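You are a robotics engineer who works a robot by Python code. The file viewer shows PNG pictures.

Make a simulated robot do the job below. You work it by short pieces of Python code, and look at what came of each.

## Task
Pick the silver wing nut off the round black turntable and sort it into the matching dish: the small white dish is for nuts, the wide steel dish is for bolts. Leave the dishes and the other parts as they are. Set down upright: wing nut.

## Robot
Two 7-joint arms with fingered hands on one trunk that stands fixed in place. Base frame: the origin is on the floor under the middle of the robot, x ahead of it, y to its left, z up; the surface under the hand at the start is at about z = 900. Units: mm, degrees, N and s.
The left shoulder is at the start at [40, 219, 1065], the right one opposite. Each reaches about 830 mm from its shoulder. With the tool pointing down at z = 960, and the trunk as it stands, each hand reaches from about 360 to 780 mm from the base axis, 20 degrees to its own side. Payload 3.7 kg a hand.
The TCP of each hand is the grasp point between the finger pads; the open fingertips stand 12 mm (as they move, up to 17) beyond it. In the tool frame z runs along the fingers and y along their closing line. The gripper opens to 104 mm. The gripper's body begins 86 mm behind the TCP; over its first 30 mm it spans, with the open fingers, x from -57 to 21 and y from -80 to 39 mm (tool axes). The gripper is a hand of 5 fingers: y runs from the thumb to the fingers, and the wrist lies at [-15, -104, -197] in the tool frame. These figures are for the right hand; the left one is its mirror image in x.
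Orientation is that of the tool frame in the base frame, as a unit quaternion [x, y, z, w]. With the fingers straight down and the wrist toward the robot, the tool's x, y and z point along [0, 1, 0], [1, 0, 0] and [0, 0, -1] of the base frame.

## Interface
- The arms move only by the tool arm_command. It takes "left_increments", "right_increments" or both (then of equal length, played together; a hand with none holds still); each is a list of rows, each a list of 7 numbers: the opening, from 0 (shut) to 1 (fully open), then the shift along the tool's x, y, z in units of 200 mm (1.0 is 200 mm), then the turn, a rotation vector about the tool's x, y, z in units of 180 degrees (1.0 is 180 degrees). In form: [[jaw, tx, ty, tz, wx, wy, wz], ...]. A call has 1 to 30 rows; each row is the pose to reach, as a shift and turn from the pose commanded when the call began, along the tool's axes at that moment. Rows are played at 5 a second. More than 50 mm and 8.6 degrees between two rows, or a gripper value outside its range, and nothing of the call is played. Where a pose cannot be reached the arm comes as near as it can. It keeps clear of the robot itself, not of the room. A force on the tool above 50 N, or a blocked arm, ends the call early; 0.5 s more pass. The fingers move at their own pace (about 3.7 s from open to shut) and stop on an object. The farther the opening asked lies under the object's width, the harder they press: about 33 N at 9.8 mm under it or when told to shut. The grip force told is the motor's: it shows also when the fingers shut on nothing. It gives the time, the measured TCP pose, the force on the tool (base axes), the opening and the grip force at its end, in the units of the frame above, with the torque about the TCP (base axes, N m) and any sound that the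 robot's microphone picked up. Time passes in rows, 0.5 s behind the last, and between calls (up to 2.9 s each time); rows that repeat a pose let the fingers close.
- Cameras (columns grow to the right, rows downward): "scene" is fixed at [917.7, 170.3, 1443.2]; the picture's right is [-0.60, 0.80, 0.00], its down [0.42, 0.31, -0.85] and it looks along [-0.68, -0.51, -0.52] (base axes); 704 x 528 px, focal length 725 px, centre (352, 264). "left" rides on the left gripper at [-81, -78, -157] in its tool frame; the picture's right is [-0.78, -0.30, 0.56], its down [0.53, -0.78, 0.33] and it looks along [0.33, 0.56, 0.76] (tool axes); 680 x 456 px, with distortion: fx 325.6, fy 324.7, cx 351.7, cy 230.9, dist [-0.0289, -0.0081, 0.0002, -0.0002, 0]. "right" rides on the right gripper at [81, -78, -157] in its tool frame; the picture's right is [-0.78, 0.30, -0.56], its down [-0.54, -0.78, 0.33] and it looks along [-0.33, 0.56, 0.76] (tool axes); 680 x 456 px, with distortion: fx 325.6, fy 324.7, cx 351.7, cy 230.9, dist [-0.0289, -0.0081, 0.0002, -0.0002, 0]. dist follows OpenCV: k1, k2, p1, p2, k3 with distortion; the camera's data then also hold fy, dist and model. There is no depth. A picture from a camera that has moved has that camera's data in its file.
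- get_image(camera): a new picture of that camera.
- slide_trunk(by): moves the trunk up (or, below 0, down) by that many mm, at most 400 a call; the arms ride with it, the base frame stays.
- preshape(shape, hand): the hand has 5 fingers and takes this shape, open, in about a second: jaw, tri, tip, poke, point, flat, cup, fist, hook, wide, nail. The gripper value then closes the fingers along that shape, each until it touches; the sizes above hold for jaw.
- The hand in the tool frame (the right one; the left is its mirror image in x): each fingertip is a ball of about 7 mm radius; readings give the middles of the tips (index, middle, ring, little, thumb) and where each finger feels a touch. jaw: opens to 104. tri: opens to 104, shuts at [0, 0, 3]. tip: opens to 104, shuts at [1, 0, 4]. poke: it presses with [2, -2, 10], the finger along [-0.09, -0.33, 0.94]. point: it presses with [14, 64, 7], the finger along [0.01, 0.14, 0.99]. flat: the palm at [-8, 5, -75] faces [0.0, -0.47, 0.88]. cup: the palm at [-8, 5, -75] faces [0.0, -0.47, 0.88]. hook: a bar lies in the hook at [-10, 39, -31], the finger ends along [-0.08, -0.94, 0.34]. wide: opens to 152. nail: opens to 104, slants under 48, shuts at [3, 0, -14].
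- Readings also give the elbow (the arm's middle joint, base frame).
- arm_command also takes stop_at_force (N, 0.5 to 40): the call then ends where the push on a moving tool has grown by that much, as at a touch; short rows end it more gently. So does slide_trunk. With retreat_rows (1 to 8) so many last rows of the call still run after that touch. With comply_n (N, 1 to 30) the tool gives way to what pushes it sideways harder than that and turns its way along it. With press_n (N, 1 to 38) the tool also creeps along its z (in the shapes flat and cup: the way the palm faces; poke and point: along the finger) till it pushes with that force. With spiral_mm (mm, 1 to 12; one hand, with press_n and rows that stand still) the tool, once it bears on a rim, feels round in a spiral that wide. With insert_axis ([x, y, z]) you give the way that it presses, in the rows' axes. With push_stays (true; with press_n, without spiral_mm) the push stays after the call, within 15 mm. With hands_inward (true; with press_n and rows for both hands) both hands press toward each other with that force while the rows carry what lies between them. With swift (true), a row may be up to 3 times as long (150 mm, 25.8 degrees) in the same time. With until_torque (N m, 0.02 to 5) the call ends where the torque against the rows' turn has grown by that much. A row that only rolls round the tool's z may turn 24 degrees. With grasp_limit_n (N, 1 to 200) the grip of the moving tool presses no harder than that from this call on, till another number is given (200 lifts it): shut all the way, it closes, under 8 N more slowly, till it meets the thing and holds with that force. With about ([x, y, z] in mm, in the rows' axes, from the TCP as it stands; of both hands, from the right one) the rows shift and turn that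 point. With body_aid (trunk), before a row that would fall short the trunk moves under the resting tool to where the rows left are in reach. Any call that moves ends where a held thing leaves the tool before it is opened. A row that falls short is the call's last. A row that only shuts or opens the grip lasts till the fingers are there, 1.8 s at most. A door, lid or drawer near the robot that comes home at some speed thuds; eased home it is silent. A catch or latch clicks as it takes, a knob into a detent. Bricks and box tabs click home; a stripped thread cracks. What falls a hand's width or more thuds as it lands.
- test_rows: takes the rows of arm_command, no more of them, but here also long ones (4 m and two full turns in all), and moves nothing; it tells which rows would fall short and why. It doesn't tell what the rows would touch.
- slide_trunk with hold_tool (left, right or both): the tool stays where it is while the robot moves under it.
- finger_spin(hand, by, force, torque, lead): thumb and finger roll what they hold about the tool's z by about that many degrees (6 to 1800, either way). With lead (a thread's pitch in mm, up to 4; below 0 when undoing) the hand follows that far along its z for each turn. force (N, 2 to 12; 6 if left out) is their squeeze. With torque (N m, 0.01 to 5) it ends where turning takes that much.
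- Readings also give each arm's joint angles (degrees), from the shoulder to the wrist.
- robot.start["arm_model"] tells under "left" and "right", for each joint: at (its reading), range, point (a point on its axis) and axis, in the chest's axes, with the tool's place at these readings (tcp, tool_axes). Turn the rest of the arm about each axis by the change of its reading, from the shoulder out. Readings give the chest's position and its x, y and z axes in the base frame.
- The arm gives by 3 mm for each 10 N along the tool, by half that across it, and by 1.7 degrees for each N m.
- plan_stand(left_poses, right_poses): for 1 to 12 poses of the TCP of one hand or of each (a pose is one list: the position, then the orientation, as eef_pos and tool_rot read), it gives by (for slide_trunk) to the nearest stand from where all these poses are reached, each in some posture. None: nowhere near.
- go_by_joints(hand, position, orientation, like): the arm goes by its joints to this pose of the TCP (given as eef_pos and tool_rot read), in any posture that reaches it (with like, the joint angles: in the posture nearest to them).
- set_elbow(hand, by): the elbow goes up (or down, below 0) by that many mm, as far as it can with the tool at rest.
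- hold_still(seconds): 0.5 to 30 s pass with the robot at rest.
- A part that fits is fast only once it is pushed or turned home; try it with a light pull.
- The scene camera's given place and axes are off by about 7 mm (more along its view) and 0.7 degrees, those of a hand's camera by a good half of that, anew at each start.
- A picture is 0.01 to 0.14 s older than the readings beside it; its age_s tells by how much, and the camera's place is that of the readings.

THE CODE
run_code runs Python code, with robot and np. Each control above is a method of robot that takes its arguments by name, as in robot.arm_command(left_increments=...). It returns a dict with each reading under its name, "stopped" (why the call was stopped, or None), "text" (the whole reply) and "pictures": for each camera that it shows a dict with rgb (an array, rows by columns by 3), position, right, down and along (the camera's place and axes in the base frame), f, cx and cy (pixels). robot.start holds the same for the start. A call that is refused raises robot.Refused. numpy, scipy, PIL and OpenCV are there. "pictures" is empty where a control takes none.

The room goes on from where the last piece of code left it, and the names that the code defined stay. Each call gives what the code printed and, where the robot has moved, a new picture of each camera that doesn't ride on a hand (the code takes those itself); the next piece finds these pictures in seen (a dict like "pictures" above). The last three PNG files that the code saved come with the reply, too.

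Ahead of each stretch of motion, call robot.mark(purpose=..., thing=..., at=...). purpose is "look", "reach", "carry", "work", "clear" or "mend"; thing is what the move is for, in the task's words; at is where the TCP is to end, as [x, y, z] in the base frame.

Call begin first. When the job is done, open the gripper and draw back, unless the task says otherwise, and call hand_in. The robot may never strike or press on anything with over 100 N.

Request:
begin()

```text
The code runs in /workdir/runs/start0.
clock: 0.0
left_eef_pos: [464.9, -36.6, 1112.0]
left_tool_rot: [0.707, 0.707, 0.0, -0.001]
left_force: [-0.9, 0.0, 0.0]
left_moment: [0.01, 0.0, 0.02]
left_grip_width: 103.6
left_gripper_force: 0.2
left_shape: jaw
left_fingertips: [[-6.9, 57.9, 3.2], [11.0, 58.5, 3.8], [27.9, 60.1, 0.3], [43.5, 57.1, -18.8], [0.3, -58.7, 1.6]]
left_joint angles: [104.3, 4.5, -59.2, 87.1, 63.4, -115.2, 70.3]
left_elbow: [346.7, 225.8, 1153.9]
right_eef_pos: [378.2, -387.5, 1170.5]
right_tool_rot: [0.707, 0.707, 0.0, -0.002]
right_force: [0.4, 0.3, 0.5]
right_moment: [-0.02, 0.01, -0.02]
right_grip_width: 103.6
right_gripper_force: 0.1
right_shape: jaw
right_fingertips: [[6.4, 58.1, 3.1], [-11.0, 59.1, 4.0], [-27.8, 59.7, 0.0], [-42.7, 56.7, -19.1], [-0.1, -59.6, 1.5]]
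right_joint angles: [10.3, 120.1, 25.0, 99.8, 115.6, -81.0, 21.1]
right_elbow: [27.6, -487.7, 1229.4]
trunk travel left (down, up): [-302.0, 169.0]
chest position: [1.4, -2.7, 1063.7]
chest axes: [[1.0, 0.0004, -0.001], [-0.0004, 1.0, 0.002], [0.001, -0.002, 1.0]]
at 0 s; pictures: scene
```

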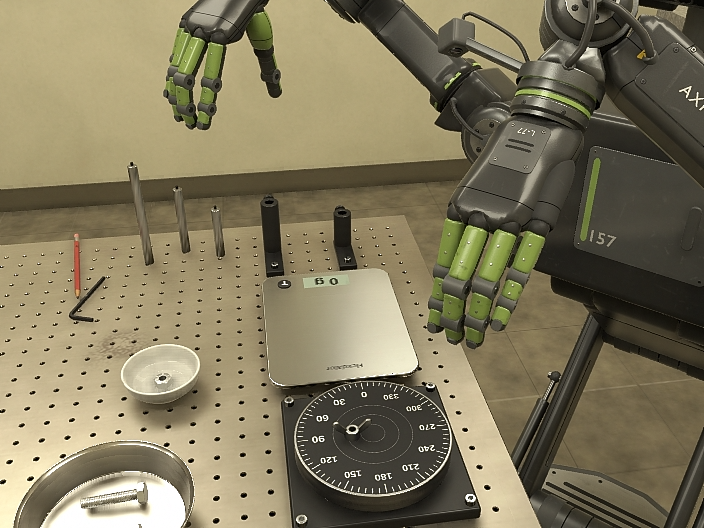

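```python
from PIL import Image
import cv2, json
print(robot.start.keys())
print(robot.start['arm_model'])
P={}
for c in ['scene','left','right']:
    r=robot.get_image(camera=c)
    p=r['pictures'][c]; P[c]=p
    print(c,{k:v for k,v in p.items() if k!='rgb'})
    im=Image.fromarray(p['rgb'])
    im.resize((im.width*2,im.height*2),Image.LANCZOS).save(c+'.png')
```

```text
dict_keys(['stopped', 'text', 'clock', 'left_eef_pos', 'left_tool_rot', 'left_force', 'left_moment', 'left_grip_width', 'left_gripper_force', 'left_shape', 'left_fingertips', 'left_joint angles', 'left_elbow', 'right_eef_pos', 'right_tool_rot', 'right_force', 'right_moment', 'right_grip_width', 'right_gripper_force', 'right_shape', 'right_fingertips', 'right_joint angles', 'right_elbow', 'trunk travel left (down, up)', 'chest position', 'chest axes', 'pictures', 'arm_model'])
{'left': {'at': [104.34, 4.47, -59.24, 87.06, 63.38, -115.18, 70.32], 'range': [[-66.0, 170.0], [-23.0, 147.0], [-147.0, 147.0], [2.0, 144.0], [-164.0, 164.0], [-115.0, 115.0], [-172.0, 172.0]], 'point': [[39.0, 152.7, 0.3], [39.0, 221.2, 0.2], [130.9, 228.7, 23.8], [344.1, 229.0, 89.0], [362.2, 151.8, 142.7], [359.7, -17.6, 247.4], [392.8, -17.7, 203.5]], 'axis': [[0.0, -1.0, 0.002], [-0.2487, 0.0019, 0.9686], [-0.9656, -0.0785, -0.2477], [0.2523, -0.5115, -0.8214], [0.0126, 0.8506, -0.5257], [-0.752, -0.3385, -0.5656], [-0.6018, 0.0023, 0.7987]], 'slides': [False, False, False, False, False, False, False], 'tcp': [464.2, -33.2, 50.2], 'tool_axes': [[0.0, 1.0, -0.0029], [1.0, 0.0, 0.0], [0.0, -0.0029, -1.0]]}, 'right': {'at': [10.26, 120.11, 24.99, 99.78, 115.63, -81.01, 21.07], 'range': [[-66.0, 170.0], [-23.0, 147.0], [-147.0, 147.0], [2.0, 144.0], [-164.0, 164.0], [-115.0, 115.0], [-172.0, 172.0]], 'point': [[39.0, -148.5, 0.9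], [39.0, -217.0, 1.1], [30.5, -299.3, 48.2], [27.0, -486.9, 168.6], [105.8, -469.8, 220.4], [271.0, -398.8, 305.9], [304.1, -398.9, 262.0]], 'axis': [[0.0, -1.0, 0.002], [-0.9838, -0.0004, -0.179], [-0.0898, -0.8641, 0.4953], [-0.5559, 0.4561, 0.6949], [0.8296, 0.3566, 0.4296], [0.2872, -0.9324, 0.2193], [0.6025, -0.0021, -0.7981]], 'slides': [False, False, False, False, False, False, False], 'tcp': [375.6, -384.3, 108.7], 'tool_axes': [[-0.0003, 1.0, -0.003], [1.0, 0.0004, 0.0009], [0.0009, -0.003, -1.0]]}}
scene {'position': array([ 917.7,  170.3, 1443.2]), 'right': array([-0.5988,  0.8009,  0.    ]), 'down': array([ 0.42  ,  0.314 , -0.8515]), 'along': array([-0.682 , -0.5099, -0.5244]), 'f': 725.3, 'cx': 352.0, 'cy': 264.0, 'age_s': 0.115}
left {'position': array([ 389.5, -117.4, 1269.5]), 'right': array([-0.2978, -0.7753, -0.5571]), 'down': array([-0.7776,  0.5355, -0.3296]), 'along': array([ 0.5538,  0.335 , -0.7623]), 'f': 325.6, 'cx': 351.7, 'cy': 230.9, 'fy': 324.7, 'dist': array([-0.0289, -0.0081,  0.0002, -0.0002,  0.    ]), 'model': 'radial', 'age_s': 0.017}
right {'position': array([ 298.9, -308. , 1328.4]), 'right': array([ 0.2977, -0.7773,  0.5542]), 'down': array([-0.7771, -0.5345, -0.3322]), 'along': array([ 0.5544, -0.3318, -0.7632]), 'f': 325.6, 'cx': 351.7, 'cy': 230.9, 'fy': 324.7, 'dist': array([-0.0289, -0.0081,  0.0002, -0.0002,  0.    ]), 'model': 'radial', 'age_s': 0.012}
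at 0 s; pictures: scene.png, left.png, right.png
```

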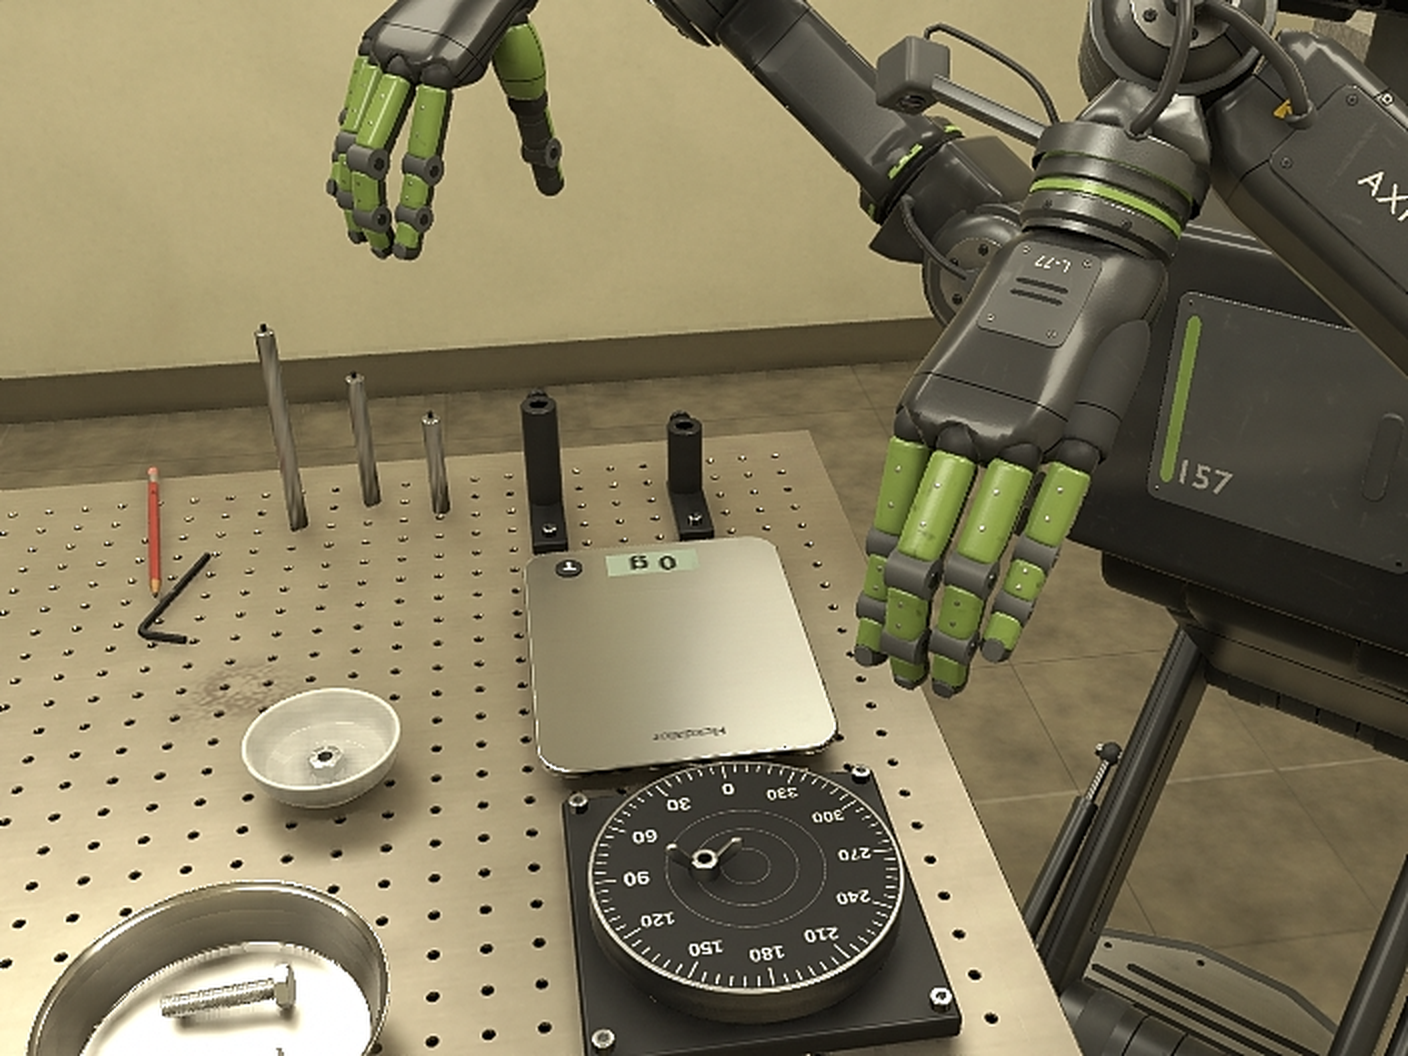

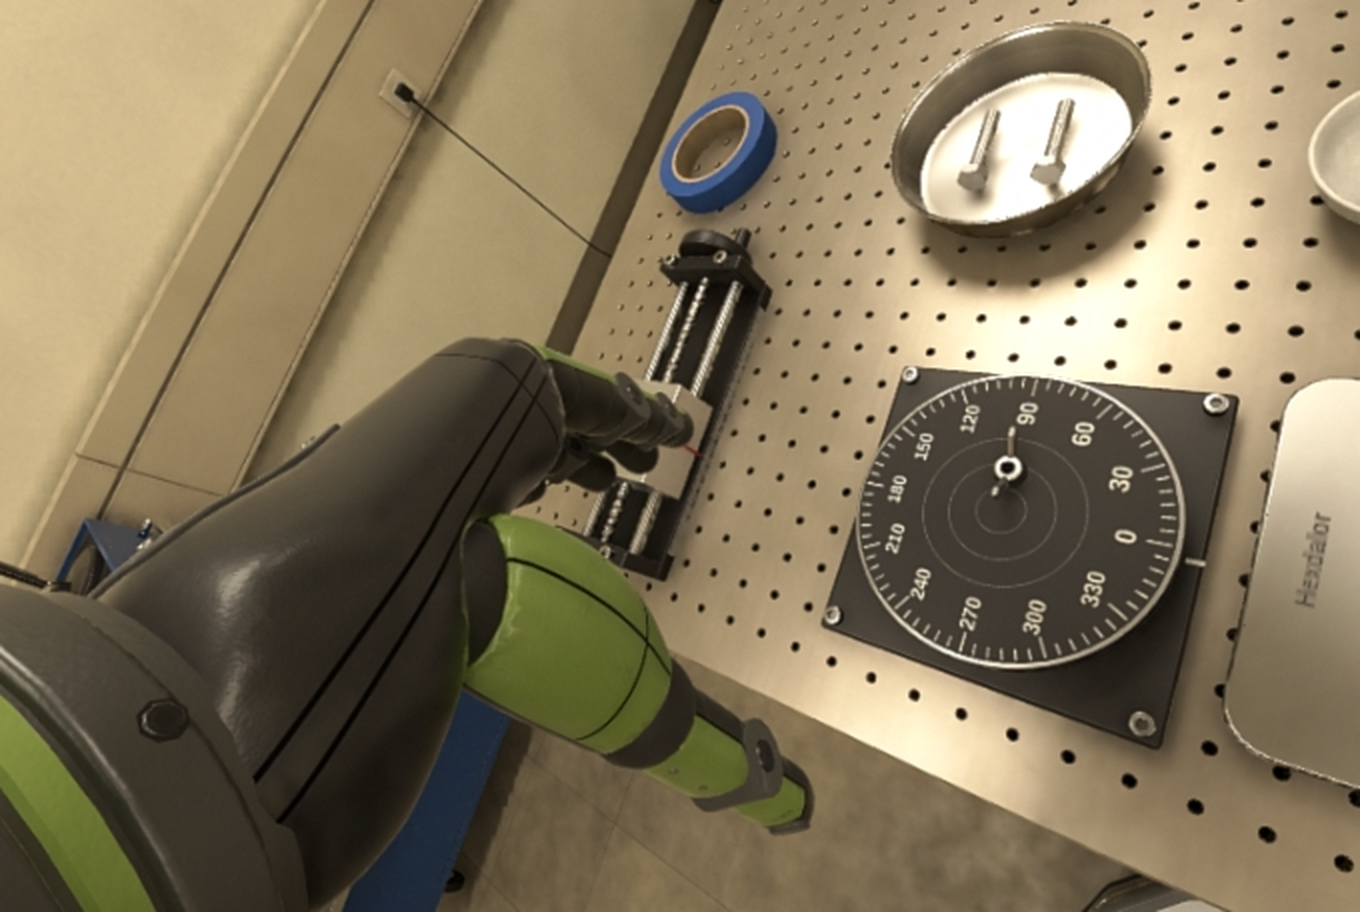

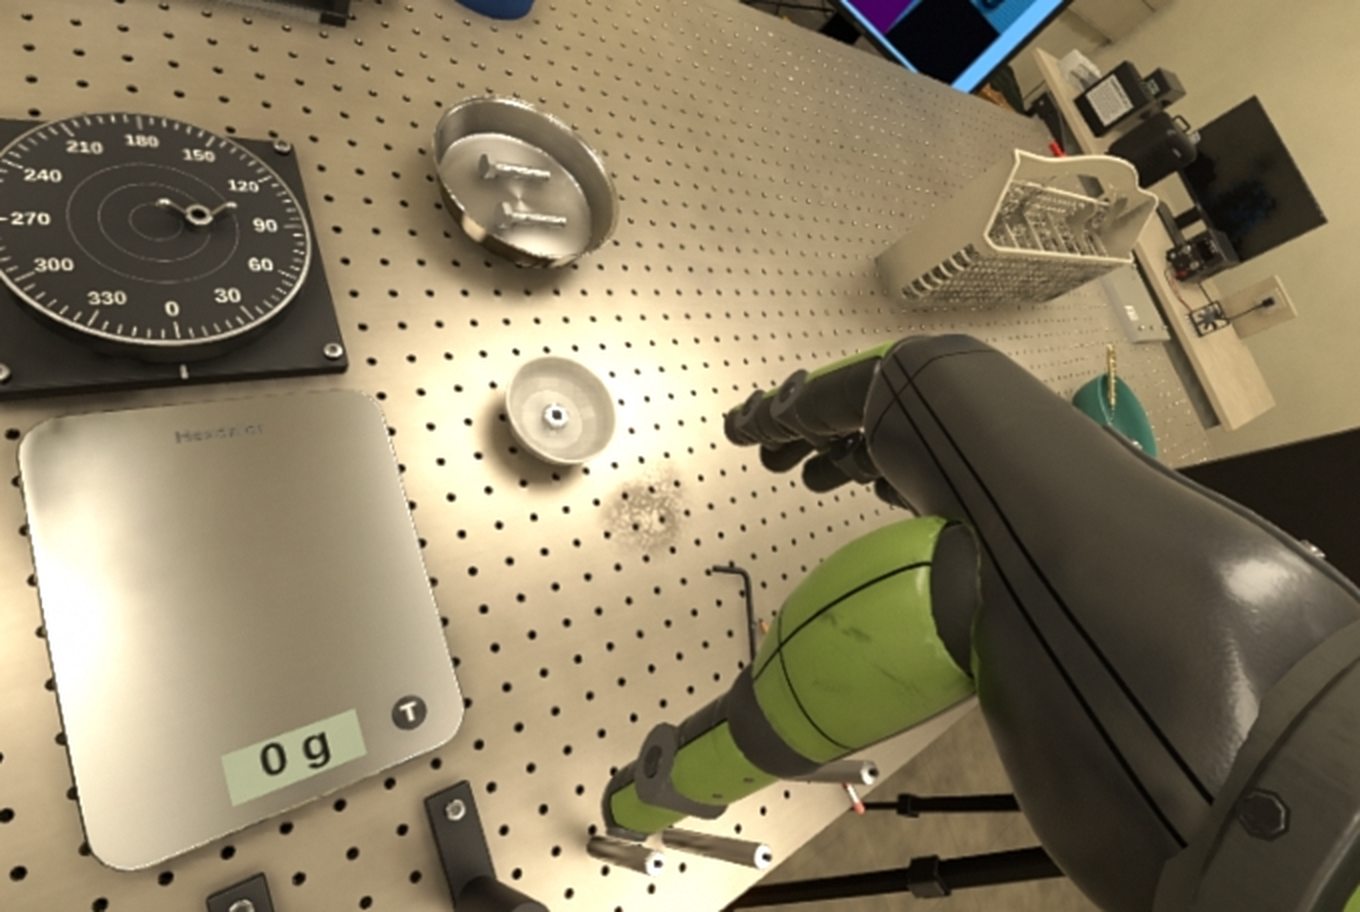

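```python
def crop(p,cx,cy,w,h,s,name=None):
    im=Image.fromarray(p['rgb']).crop((cx-w//2,cy-h//2,cx+w//2,cy+h//2)).resize((w*s,h*s),Image.BICUBIC)
    if name: im.save(name)
    return im
def ray(p,u,v):
    if 'dist' in p:
        K=np.array([[p['f'],0,p['cx']],[0,p['fy'],p['cy']],[0,0,1]])
        x,y=cv2.undistortPoints(np.array([[[u,v]]],float),K,np.array(p['dist']))[0,0]
    else:
        x,y=(u-p['cx'])/p['f'],(v-p['cy'])/p['f']
    d=x*np.array(p['right'])+y*np.array(p['down'])+np.array(p['along'])
    return np.array(p['position'],float),d/np.linalg.norm(d)
def proj(p,X):
    X=np.atleast_2d(X)-np.array(p['position'])
    z=X@p['along'];x=X@p['right']/z;y=X@p['down']/z
    if 'dist' in p:
        k1,k2,p1,p2,k3=p['dist'];r2=x*x+y*y
        f=1+k1*r2+k2*r2**2+k3*r2**3
        x,y=x*f+2*p1*x*y+p2*(r2+2*x*x),y*f+p1*(r2+2*y*y)+2*p2*x*y
    return np.stack([p['f']*x+p['cx'],p.get('fy',p['f'])*y+p['cy']],-1)
def tri(obs):
    A=np.zeros((3,3));b=np.zeros(3);R=[]
    for p,u,v in obs:
        o,d=ray(p,u,v);M=np.eye(3)-np.outer(d,d);A+=M;b+=M@o;R.append((o,M))
    X=np.linalg.solve(A,b)
    return X.round(1),[round(float(np.linalg.norm(M@(X-o))),1) for o,M in R]
def onz(p,u,v,z):
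    o,d=ray(p,u,v);return o+d*(z-o[2])/d[2]
S,L,R_=P['scene'],P['left'],P['right']
W=Image.new('RGB',(1600,1200))
W.paste(crop(S,352,428,80,60,10),(0,0))
W.paste(crop(L,504,232,80,60,10),(800,0))
W.paste(crop(R_,100,106,80,60,10),(0,600))
W.paste(crop(R_,280,206,80,60,10),(800,600))
W.save('z.png')
crop(S,160,374,100,80,10,'z2.png')
print(tri([(S,352.5,429),(L,504,233.5),(R_,99.5,107)]))
print(tri([(S,162.5,378),(R_,278,207)]))
print(tri([(S,289,400.5),(L,608,201.5),(R_,166.5,175)]))
print(tri([(S,430,386),(L,571,361.5),(R_,1,186)]))
print(tri([(S,301,519.5),(L,455,187),(R_,141,73.5)]))
print(tri([(S,470,498),(L,416,307.5)]))
```

```text
(array([ 516.7, -129.3,  950.4]), [1.5, 3.9, 3.9])
(array([ 554. , -361.7,  921.8]), [1.2, 1.2])
(array([ 502.6, -221.8,  924.4]), [2.2, 5.0, 4.0])
(array([ 397.1, -115.7,  926.3]), [1.8, 4.0, 3.9])
(array([ 609. , -115.9,  923.5]), [1.4, 4.5, 4.2])
(array([501.8,  -8. , 928.1]), [1.4, 1.4])
at 0 s; pictures: z.png, z2.png
```

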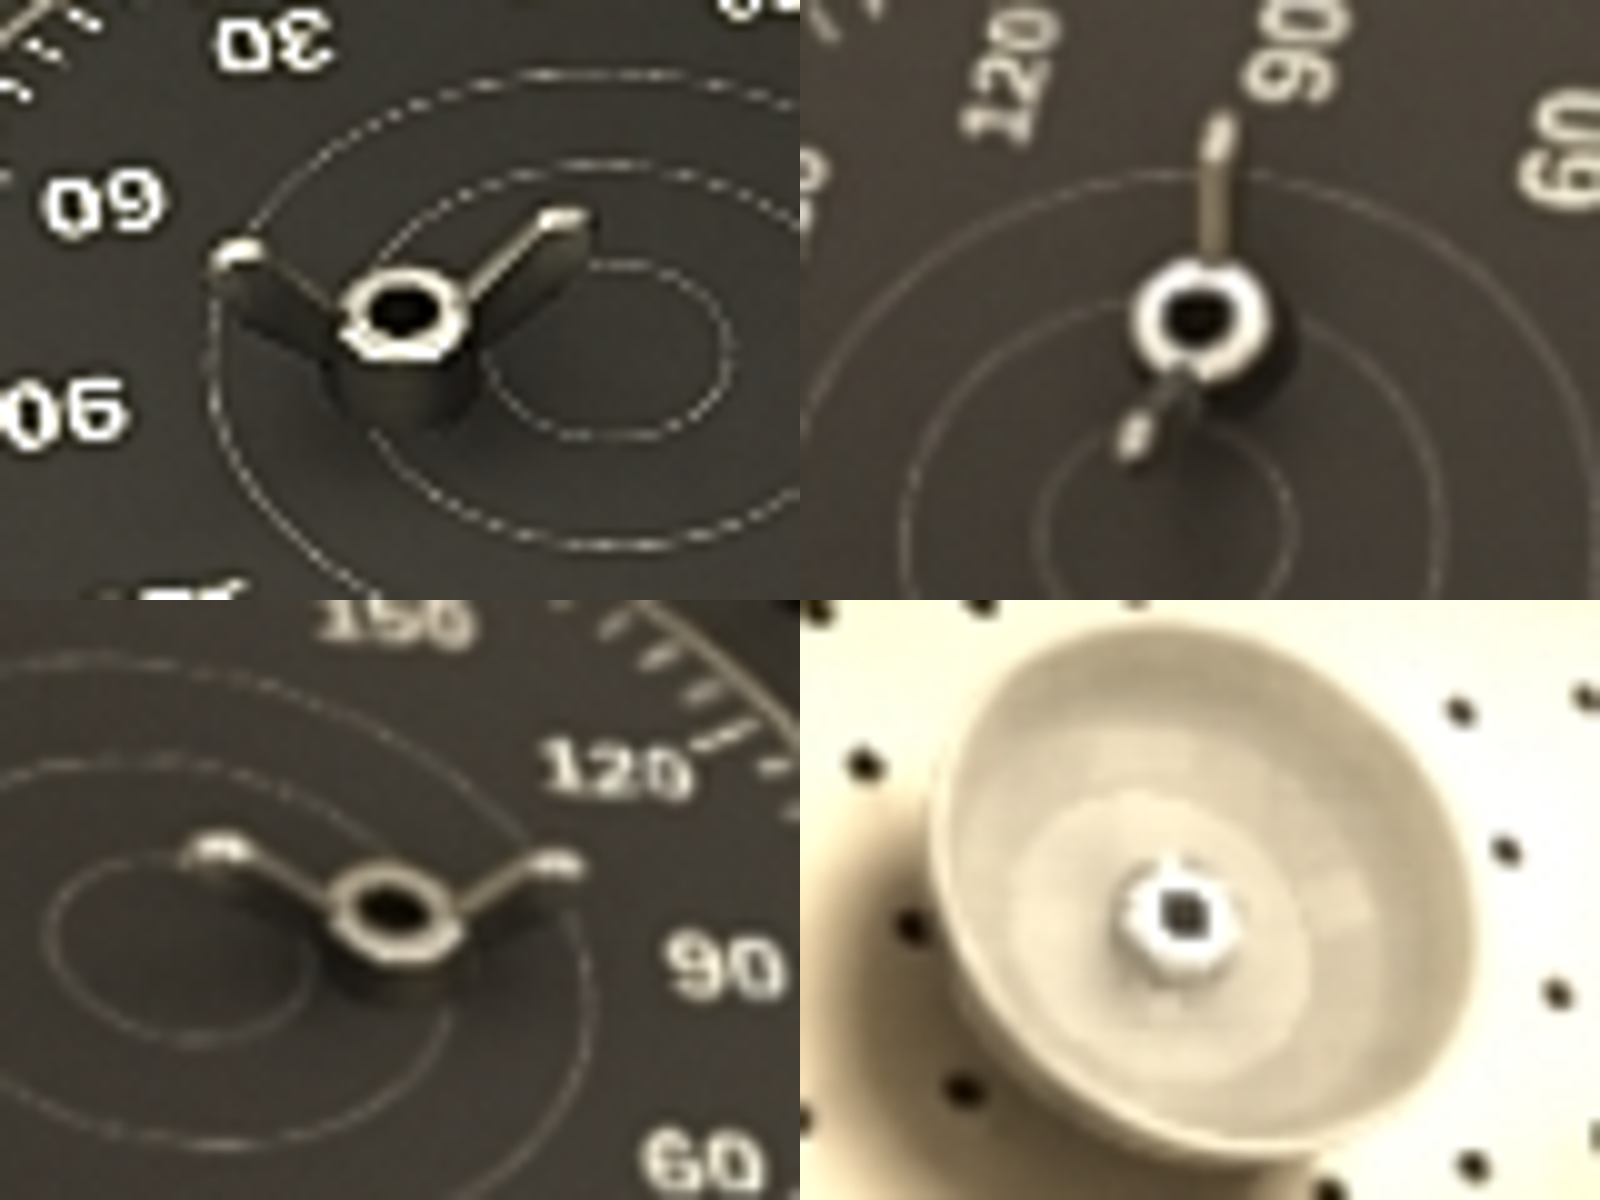

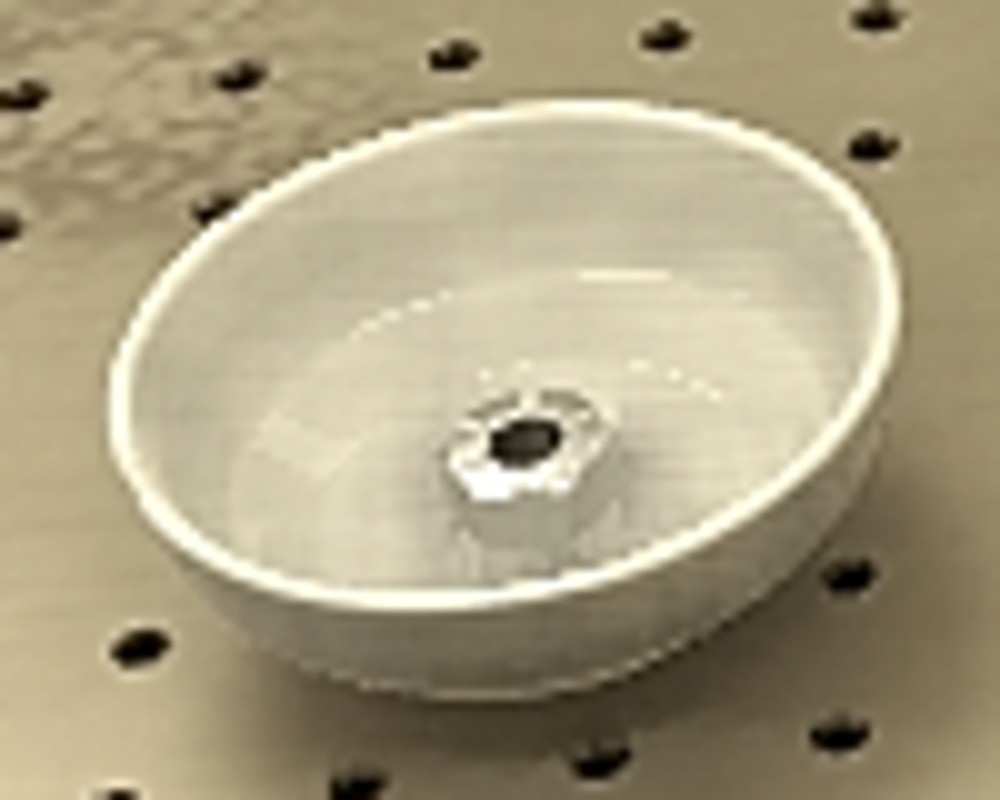

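```python
from scipy import ndimage as ndi
def holes(p,smax=120):
    g=cv2.cvtColor(p['rgb'],cv2.COLOR_RGB2GRAY).astype(np.float32)
    bg=cv2.medianBlur(g.astype(np.uint8),21).astype(np.float32)
    d=(bg-g)/np.maximum(bg,1)
    m=(d>0.35)&(bg>110)
    lab,n=ndi.label(m);out=[]
    for i,sl in enumerate(ndi.find_objects(lab)):
        mm=lab[sl]==i+1;a=mm.sum();h,w=mm.shape
        if a<5 or a>smax or max(h,w)>2.6*min(h,w) or a<0.55*h*w: continue
        y0,x0=max(sl[0].start-1,0),max(sl[1].start-1,0)
        dd=np.clip(d[y0:sl[0].stop+1,x0:sl[1].stop+1]-0.1,0,None)
        cy,cx=ndi.center_of_mass(dd)
        out.append((cx+x0,cy+y0,a))
    return np.array(out)
import matplotlib; matplotlib.use('Agg')
import matplotlib.pyplot as plt
H={c:holes(P[c]) for c in P}
plt.figure(figsize=(14,14))
for c,col in zip(P,'rgb'):
    X=np.array([onz(P[c],u,v,905) for u,v,a in H[c]])
    plt.plot(X[:,0],X[:,1],col+'.')
    print(c,len(X))
plt.axis('equal');plt.xlim(200,900);plt.ylim(-650,150);plt.grid();plt.savefig('g.png',bbox_inches='tight')
```

```text
Traceback (most recent call last):
  File "code3", line 17, in <module>
    import matplotlib; matplotlib.use('Agg')
    ^^^^^^^^^^^^^^^^^
ModuleNotFoundError: No module named 'matplotlib'
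at 0 s; pictures: none, as the robot has not moved
```

```python
H={c:holes(P[c]) for c in P}
img=np.full((1600,1400,3),255,np.uint8)
for c,col in zip(P,[(255,0,0),(0,160,0),(0,0,255)]):
    X=np.array([onz(P[c],u,v,905) for u,v,a in H[c]])
    for x in X: cv2.circle(img,(int((x[0]-200)*2),int((150-x[1])*2)),4,col,-1)
    print(c,len(X))
Image.fromarray(img).save('g.png')
```

```text
scene 209
left 169
right 280
at 0 s; pictures: g.png
```

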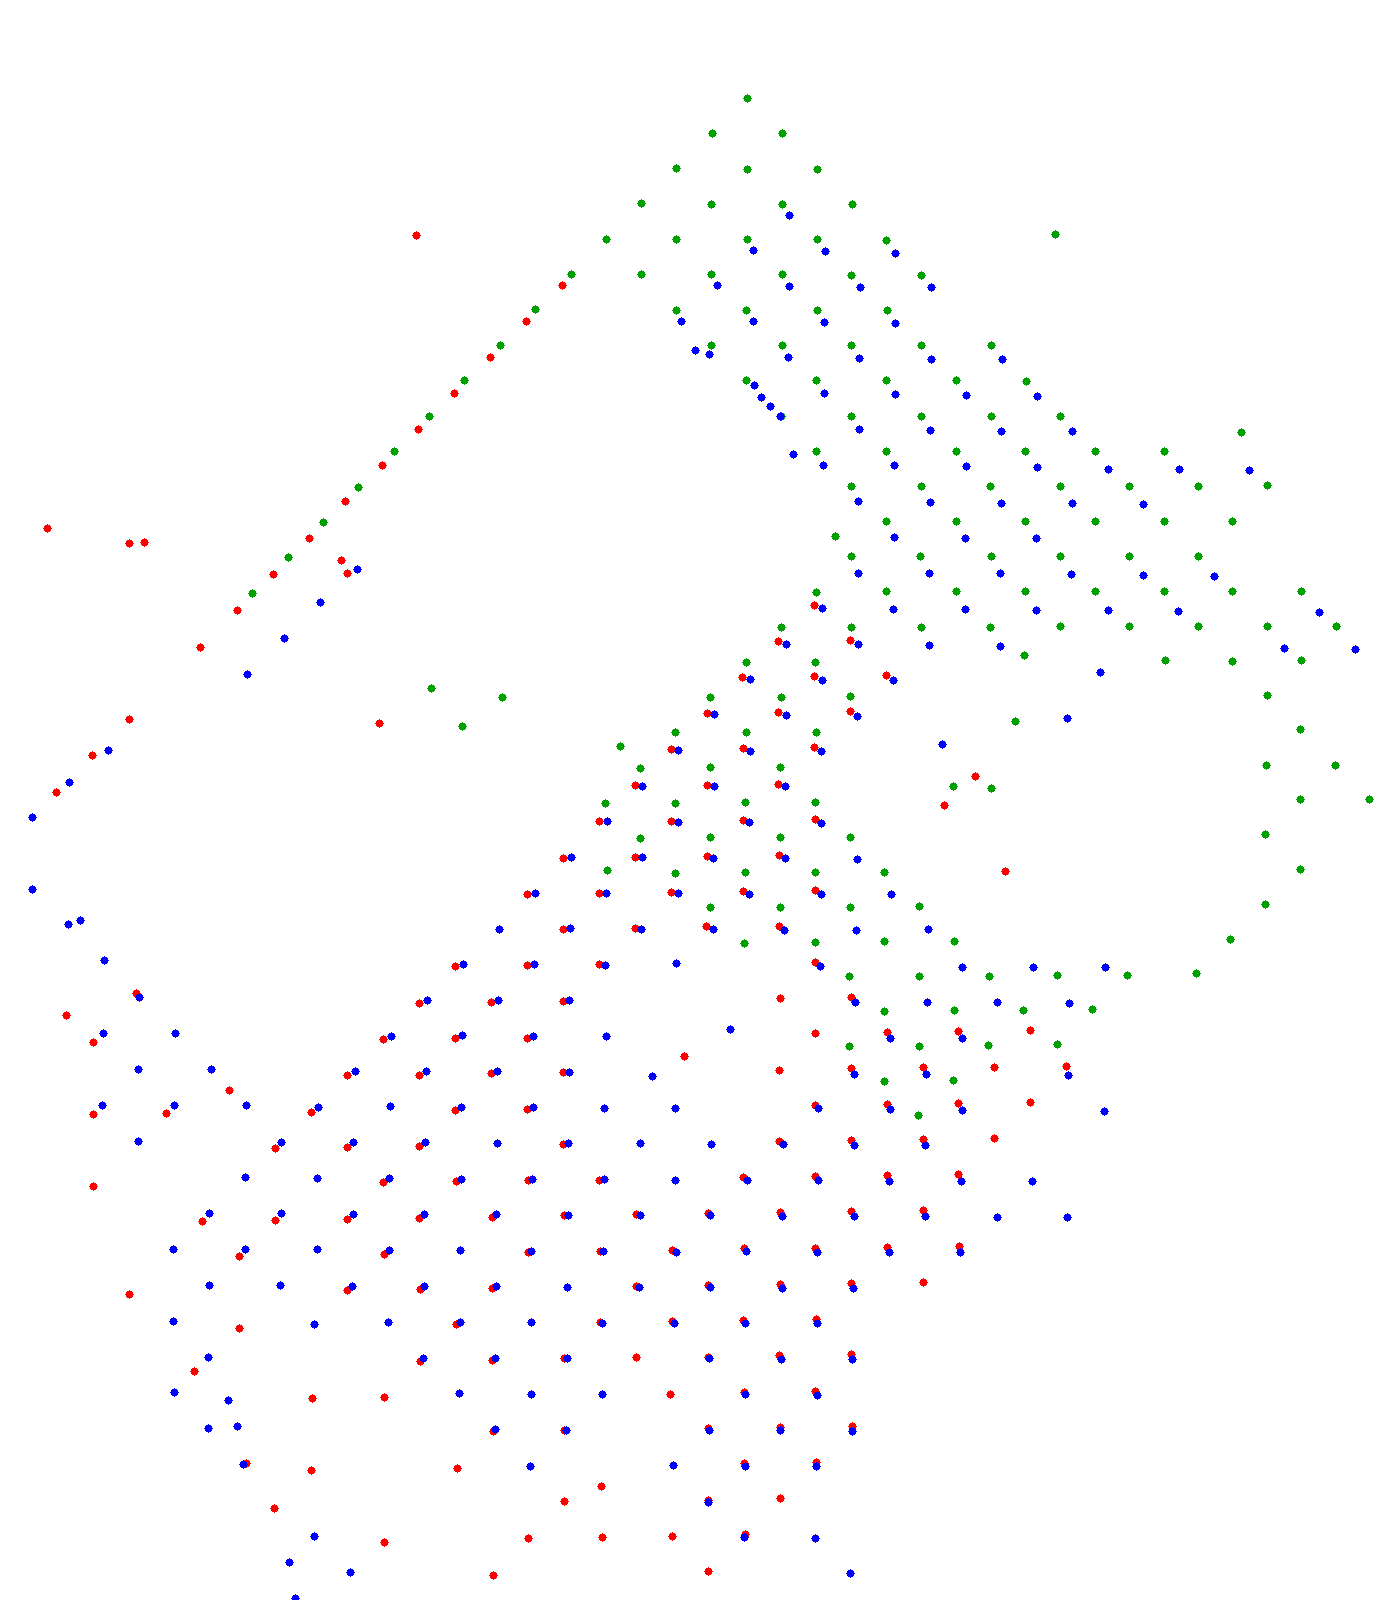

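```python
from scipy.spatial.transform import Rotation as Ro
from scipy.optimize import least_squares
def px2w(u,v): return np.array([u/2+200,150-v/2])
ref={'scene':px2w(778,785),'left':px2w(781,767),'right':px2w(785,786)}
def assign(p,h,r0,z=905):
    X=np.array([onz(p,u,v,z)[:2] for u,v,a in h])
    k=np.argmin(np.linalg.norm(X-r0,axis=1));r0=X[k]
    B=np.array([[1,-1],[1,1]])*25/np.sqrt(2) # columns: grid axes
    ij=(X-r0)@np.linalg.inv(B).T
    for rad in [3.5,6,9,13,18,24]:
        n=np.round(ij);ok=(np.linalg.norm(ij-n,axis=1)<0.14)&(np.linalg.norm(n,axis=1)<rad)
        Hm,_=cv2.findHomography(X[ok],n[ok],0)
        ij=cv2.perspectiveTransform(X[None],Hm)[0]
    n=np.round(ij);ok=(np.linalg.norm(ij-n,axis=1)<0.06)&(np.linalg.norm(n,axis=1)<17)
    return n[ok],h[ok,:2]
G={c:assign(P[c],H[c],ref[c]) for c in P}
def Rcam(p):
    M=np.stack([p['right'],p['down'],p['along']],1);U,_,Vt=np.linalg.svd(M);return U@Vt
def corr(p,d):
    # d: shift (camera axes) and rotation vector (deg, camera axes)
    M=Rcam(p);q=dict(p);q['position']=np.array(p['position'])+M@d[:3]
    M2=M@Ro.from_rotvec(np.radians(d[3:6])).as_matrix()
    q['right'],q['down'],q['along']=M2.T
    return q
def gridX(n,g):
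    x0,y0,z0,th,s=g;c,sn=np.cos(np.radians(th)),np.sin(np.radians(th))
    return np.stack([x0+s*(c*n[:,0]-sn*n[:,1]),y0+s*(sn*n[:,0]+c*n[:,1]),np.full(len(n),z0)],1)
def res(x):
    r=[]
    for k,c in enumerate(P):
        d=x[5+6*k:11+6*k];q=corr(P[c],d)
        r+=list(((proj(q,gridX(G[c][0],x[:5]))-G[c][1])/0.3).ravel())
        sg=np.array([4,4,7,.4,.4,.4])*(1 if c=='scene' else .6)
        r+=list(d/sg)
    r.append((x[4]-25)/0.3)
    return np.array(r)
x0=np.r_[590,-240,905,45,25,np.zeros(18)]
sol=least_squares(res,x0,loss='soft_l1');x=sol.x
np.set_printoptions(precision=2,suppress=True,linewidth=150)
print(x[:5]);print(x[5:].reshape(3,6))
print(np.sqrt(np.diag(np.linalg.inv(sol.jac.T@sol.jac)))[:5])
Q={c:corr(P[c],x[5+6*k:11+6*k]) for k,c in enumerate(P)}
for c in P: print(c,len(G[c][0]),np.std(proj(Q[c],gridX(G[c][0],x[:5]))-G[c][1],axis=0))
S,L,R_=Q['scene'],Q['left'],Q['right']
def cp(cx,cy,w,h,s,u,v): return (cx-w//2+u/s-0.5,cy-h//2+v/s-0.5)
sS=lambda u,v:(S,*cp(352,428,80,60,10,u,v))
sL=lambda u,v:(L,*cp(504,232,80,60,10,u-800,v))
sR=lambda u,v:(R_,*cp(100,106,80,60,10,u,v-600))
print('top',tri([sS(404,312),sL(1199,319),sR(393,910)]))
print('wing far',tri([sS(238,252),sL(1219,138),sR(553,863)]))
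print('wing near',tri([sS(563,216),sL(1135,436),sR(220,848)]))
print('tt centre',tri([sS(607,350),sL(1166,530),sR(180,950)]))
print('hex',tri([(S,*cp(160,374,100,80,10,525,441)),(R_,*cp(280,206,80,60,10,385,315))]))
print(tri([(S,288.5,400),(L,607.5,201),(R_,166,174.5)]))
```

```text
[ 594.46 -240.75  904.79   44.87   25.22]
[[-1.82 -2.5  -2.4  -0.49  0.1   0.41]
 [ 0.62 -0.23 -4.2   0.65  0.06 -0.23]
 [-2.63 -0.65  2.26  0.36  0.05 -0.12]]
[2.85 2.09 4.1  0.2  0.2 ]
scene 170 [0.13 0.09]
left 154 [0.14 0.09]
right 238 [0.2  0.13]
top (array([ 519.5, -129.7,  948.8]), [0.1, 0.1, 0.1])
wing far (array([ 530.3, -140.6,  958.7]), [0.3, 0.2, 0.2])
wing near (array([ 508.6, -118.9,  958.7]), [0.1, 0.3, 0.2])
tt centre (array([ 505.5, -115.9,  940.7]), [0.1, 0.1, 0.1])
hex (array([ 557.6, -359.7,  920.9]), [0.1, 0.1])
(array([ 505.3, -222.7,  923.9]), [0.0, 0.0, 0.0])
at 0 s; pictures: none, as the robot has not moved
```

```python
def rect(p,c,z,half=60,s=6,grid=10):
    n=2*half*s
    a=(np.arange(n)+0.5)/s-half
    # picture: up = +x, left = +y
    YY,XX=np.meshgrid(c[1]-a,c[0]-a)
    uv=proj(p,np.stack([XX.ravel(),YY.ravel(),np.full(XX.size,z)],1)).reshape(n,n,2).astype(np.float32)
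    im=cv2.remap(p['rgb'],uv[...,0],uv[...,1],cv2.INTER_CUBIC)
    if grid:
        for i in range(-half//grid*grid,half+1,grid):
            for j in range(-half//grid*grid,half+1,grid):
                cv2.circle(im,((i+half)*s,(j+half)*s),3 if (i==0 and j==0) else 1,(255,0,0),-1)
    return im
def fitcirc(obs,x0):
    def r(x):
        o=[]
        for p,u,v in obs:
            X=onz(p,u,v,x[2]);o.append(np.hypot(X[0]-x[0],X[1]-x[1])-x[3])
        return o
    s=least_squares(r,x0);return s.x,np.round(s.fun,1)
dS=lambda u,v:(S,*cp(160,374,100,80,10,u,v))
dR=lambda u,v:(R_,*cp(280,206,80,60,10,u-800,v-600))
rim=[dS(*a) for a in [(120,400),(580,106),(890,300),(420,600),(200,552),(700,527),(300,178),(780,152)]]+[dR(*a) for a in [(937,830),(1160,620),(1478,950),(1260,1145),(1050,1055),(1385,735)]]
print(fitcirc(rim,[557,-360,940,40]))
crop(R_,280,206,70,70,16,'z.png')
im=np.hstack([rect(S,(557.6,-359.7),920.9,50,8),rect(R_,(557.6,-359.7),920.9,50,8)])
Image.fromarray(im).save('r1.png')
im=np.hstack([rect(q,(519.5,-129.7),948.8,30,9) for q in (S,L,R_)])
Image.fromarray((255*(im/255.)**0.6).astype(np.uint8)).save('r2.png')
```

```text
(array([ 557.36, -359.88,  934.56,   40.42]), array([ 0.3,  0.7,  0.3,  0.3,  1.1, -0.5,  0.7, -0.3,  0.4,  0.3, -0.4, -0.4, -0.7, -1.8]))
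at 0 s; pictures: z.png, r1.png, r2.png
```

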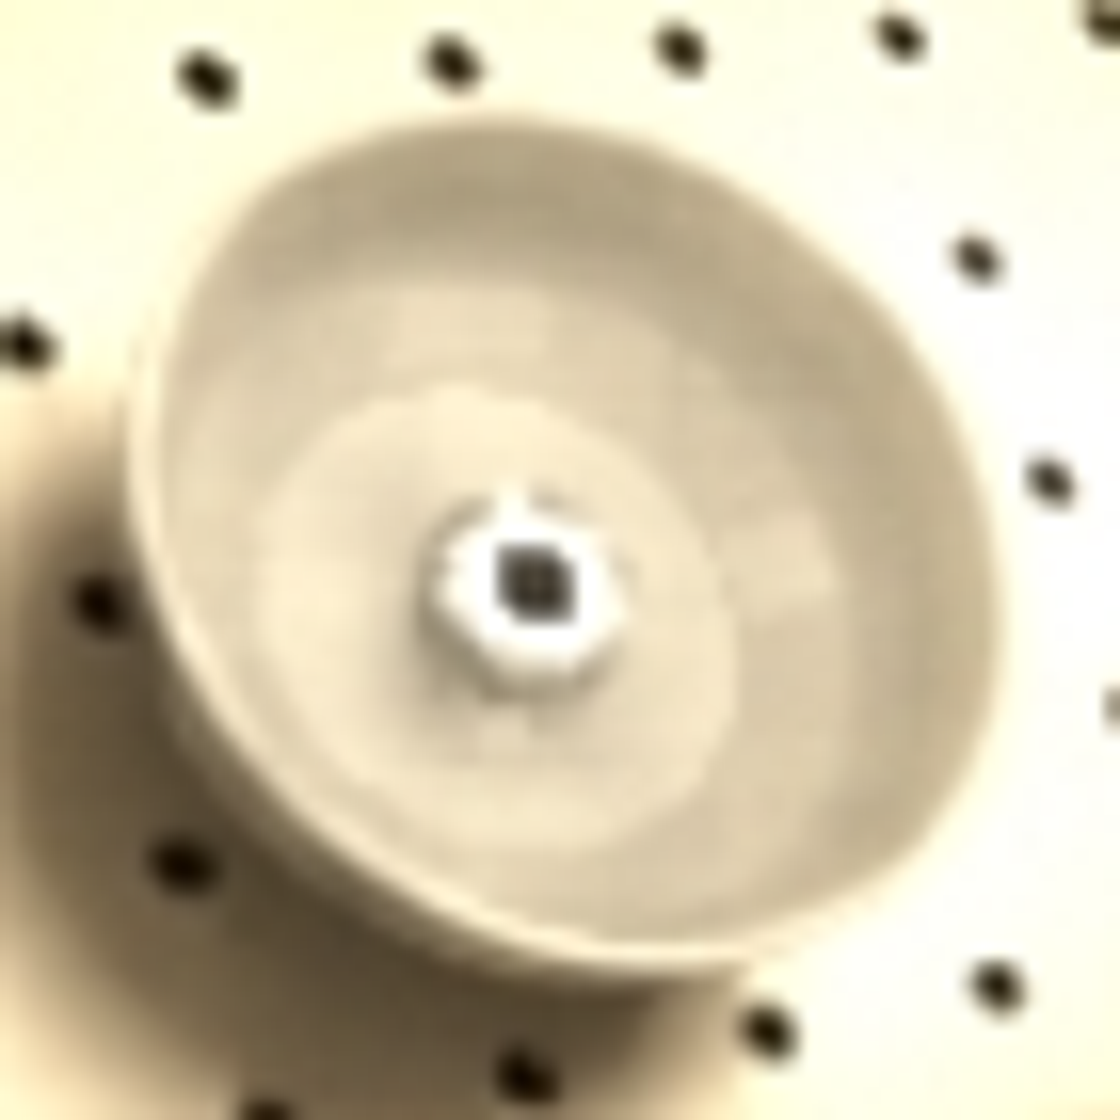

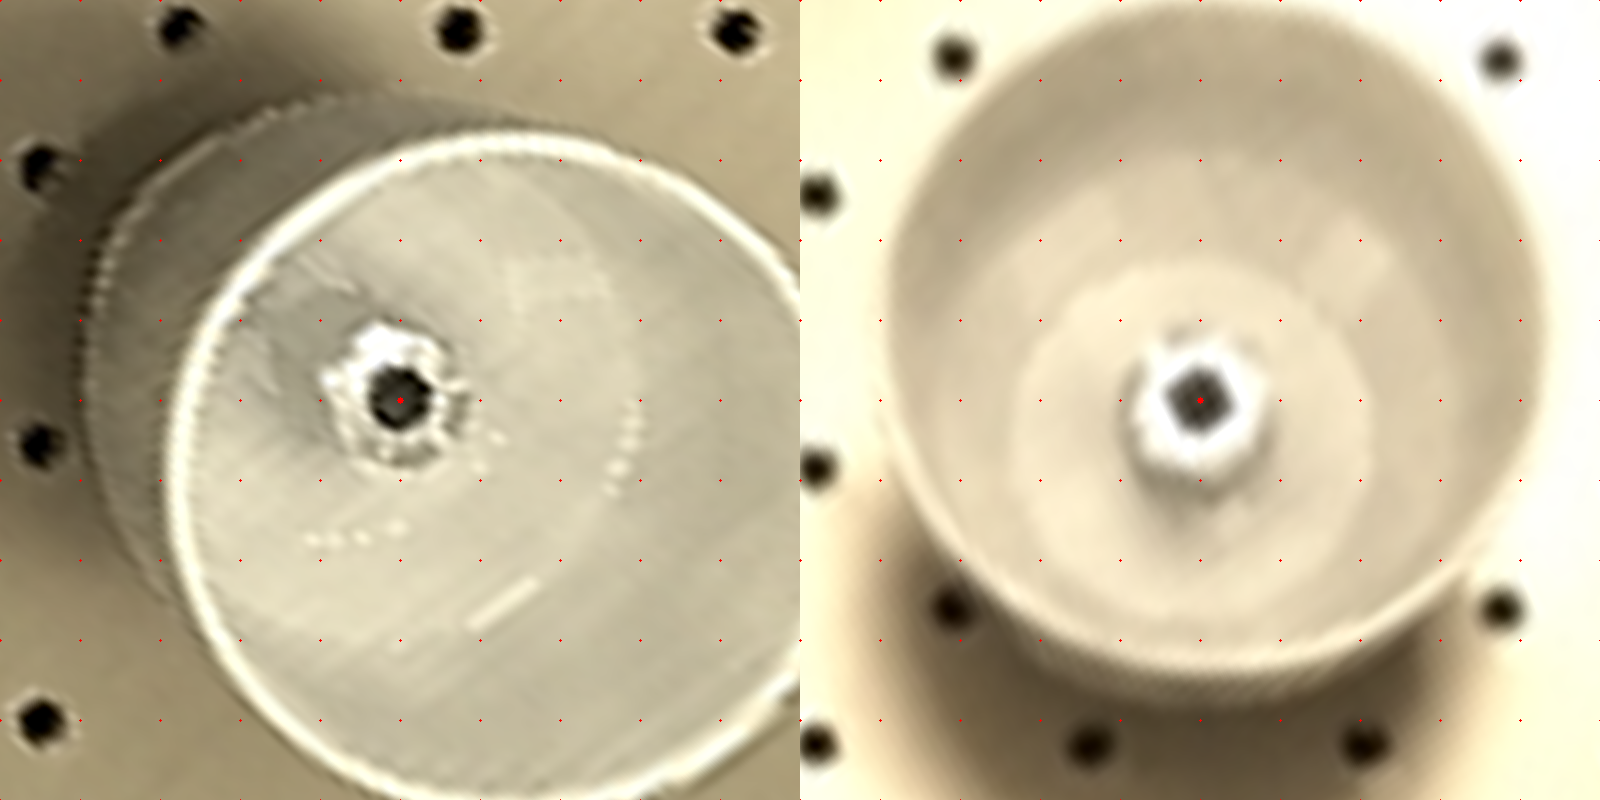

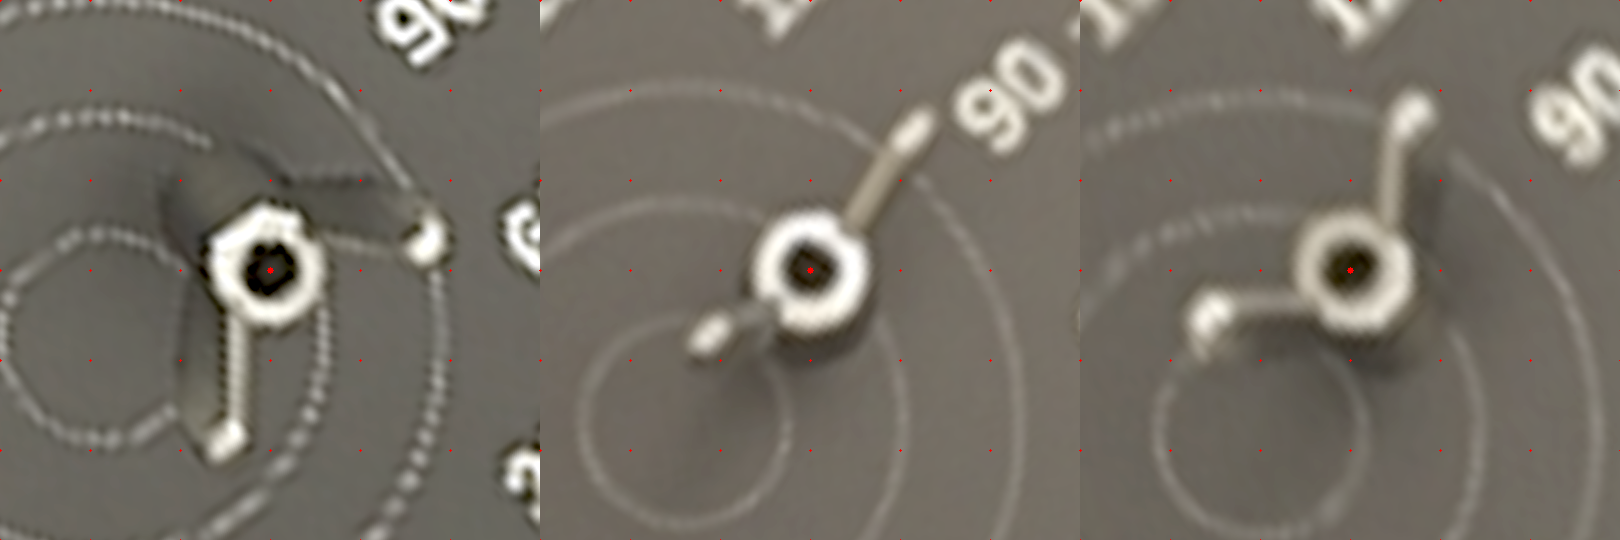

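```python
from scipy.spatial.transform import Slerp
R0=Ro.from_matrix(np.array([[0,1,0],[1,0,0],[0,0,-1.]]).T)
def Ryaw(a): return Ro.from_euler('z',a,degrees=True)*R0
cmd={'p':np.array(robot.start['right_eef_pos'],float),'R':Ro.from_quat(robot.start['right_tool_rot'])}
def mkrows(poses):
    rows=[]
    for p,R,j in poses:
        t=cmd['R'].inv().apply(np.array(p)-cmd['p'])/200
        w=(cmd['R'].inv()*R).as_rotvec()/np.pi
        rows.append([float(j),*map(float,t),*map(float,w)])
    return rows
def show(r):
    for k in ['stopped','clock','right_eef_pos','right_tool_rot','right_force','right_moment','right_grip_width','right_gripper_force','right_fingertips','right_joint angles','left_eef_pos']:
        print(k,r.get(k))
t=robot.test_rows(right_increments=mkrows([([529,-140,1005],Ryaw(45),.2),([529,-140,958],Ryaw(45),.2),([529,-140,990],Ryaw(45),.2),([570,-365,975],Ryaw(45),.2),([570,-365,930],Ryaw(45),.2)]))
print(t['text'])
print(tri([(S,131.5,164),(R_,435,386)]),tri([(S,177,188),(R_,381,428)]),tri([(S,215,208),(R_,327,431)]))
crop(R_,345,300,160,260,5,'z.png')
crop(S,230,80,140,120,8,'z2.png')
```

```text
every row is in reach
right fingertips at the last pose, as now bent (base frame): [[606.0, -321.0, 929.0], [619.0, -332.0, 928.0], [631.0, -344.0, 932.0], [640.0, -356.0, 951.0], [528.0, -408.0, 930.0]]
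(array([ 391.7, -580.5, 1055.4]), [0.5, 0.5]) (array([ 339.1, -561.9, 1005.3]), [0.3, 0.3]) (array([ 318.5, -512.7,  980.8]), [0.3, 0.3])
at 0 s; pictures: scene, z.png, z2.png
```

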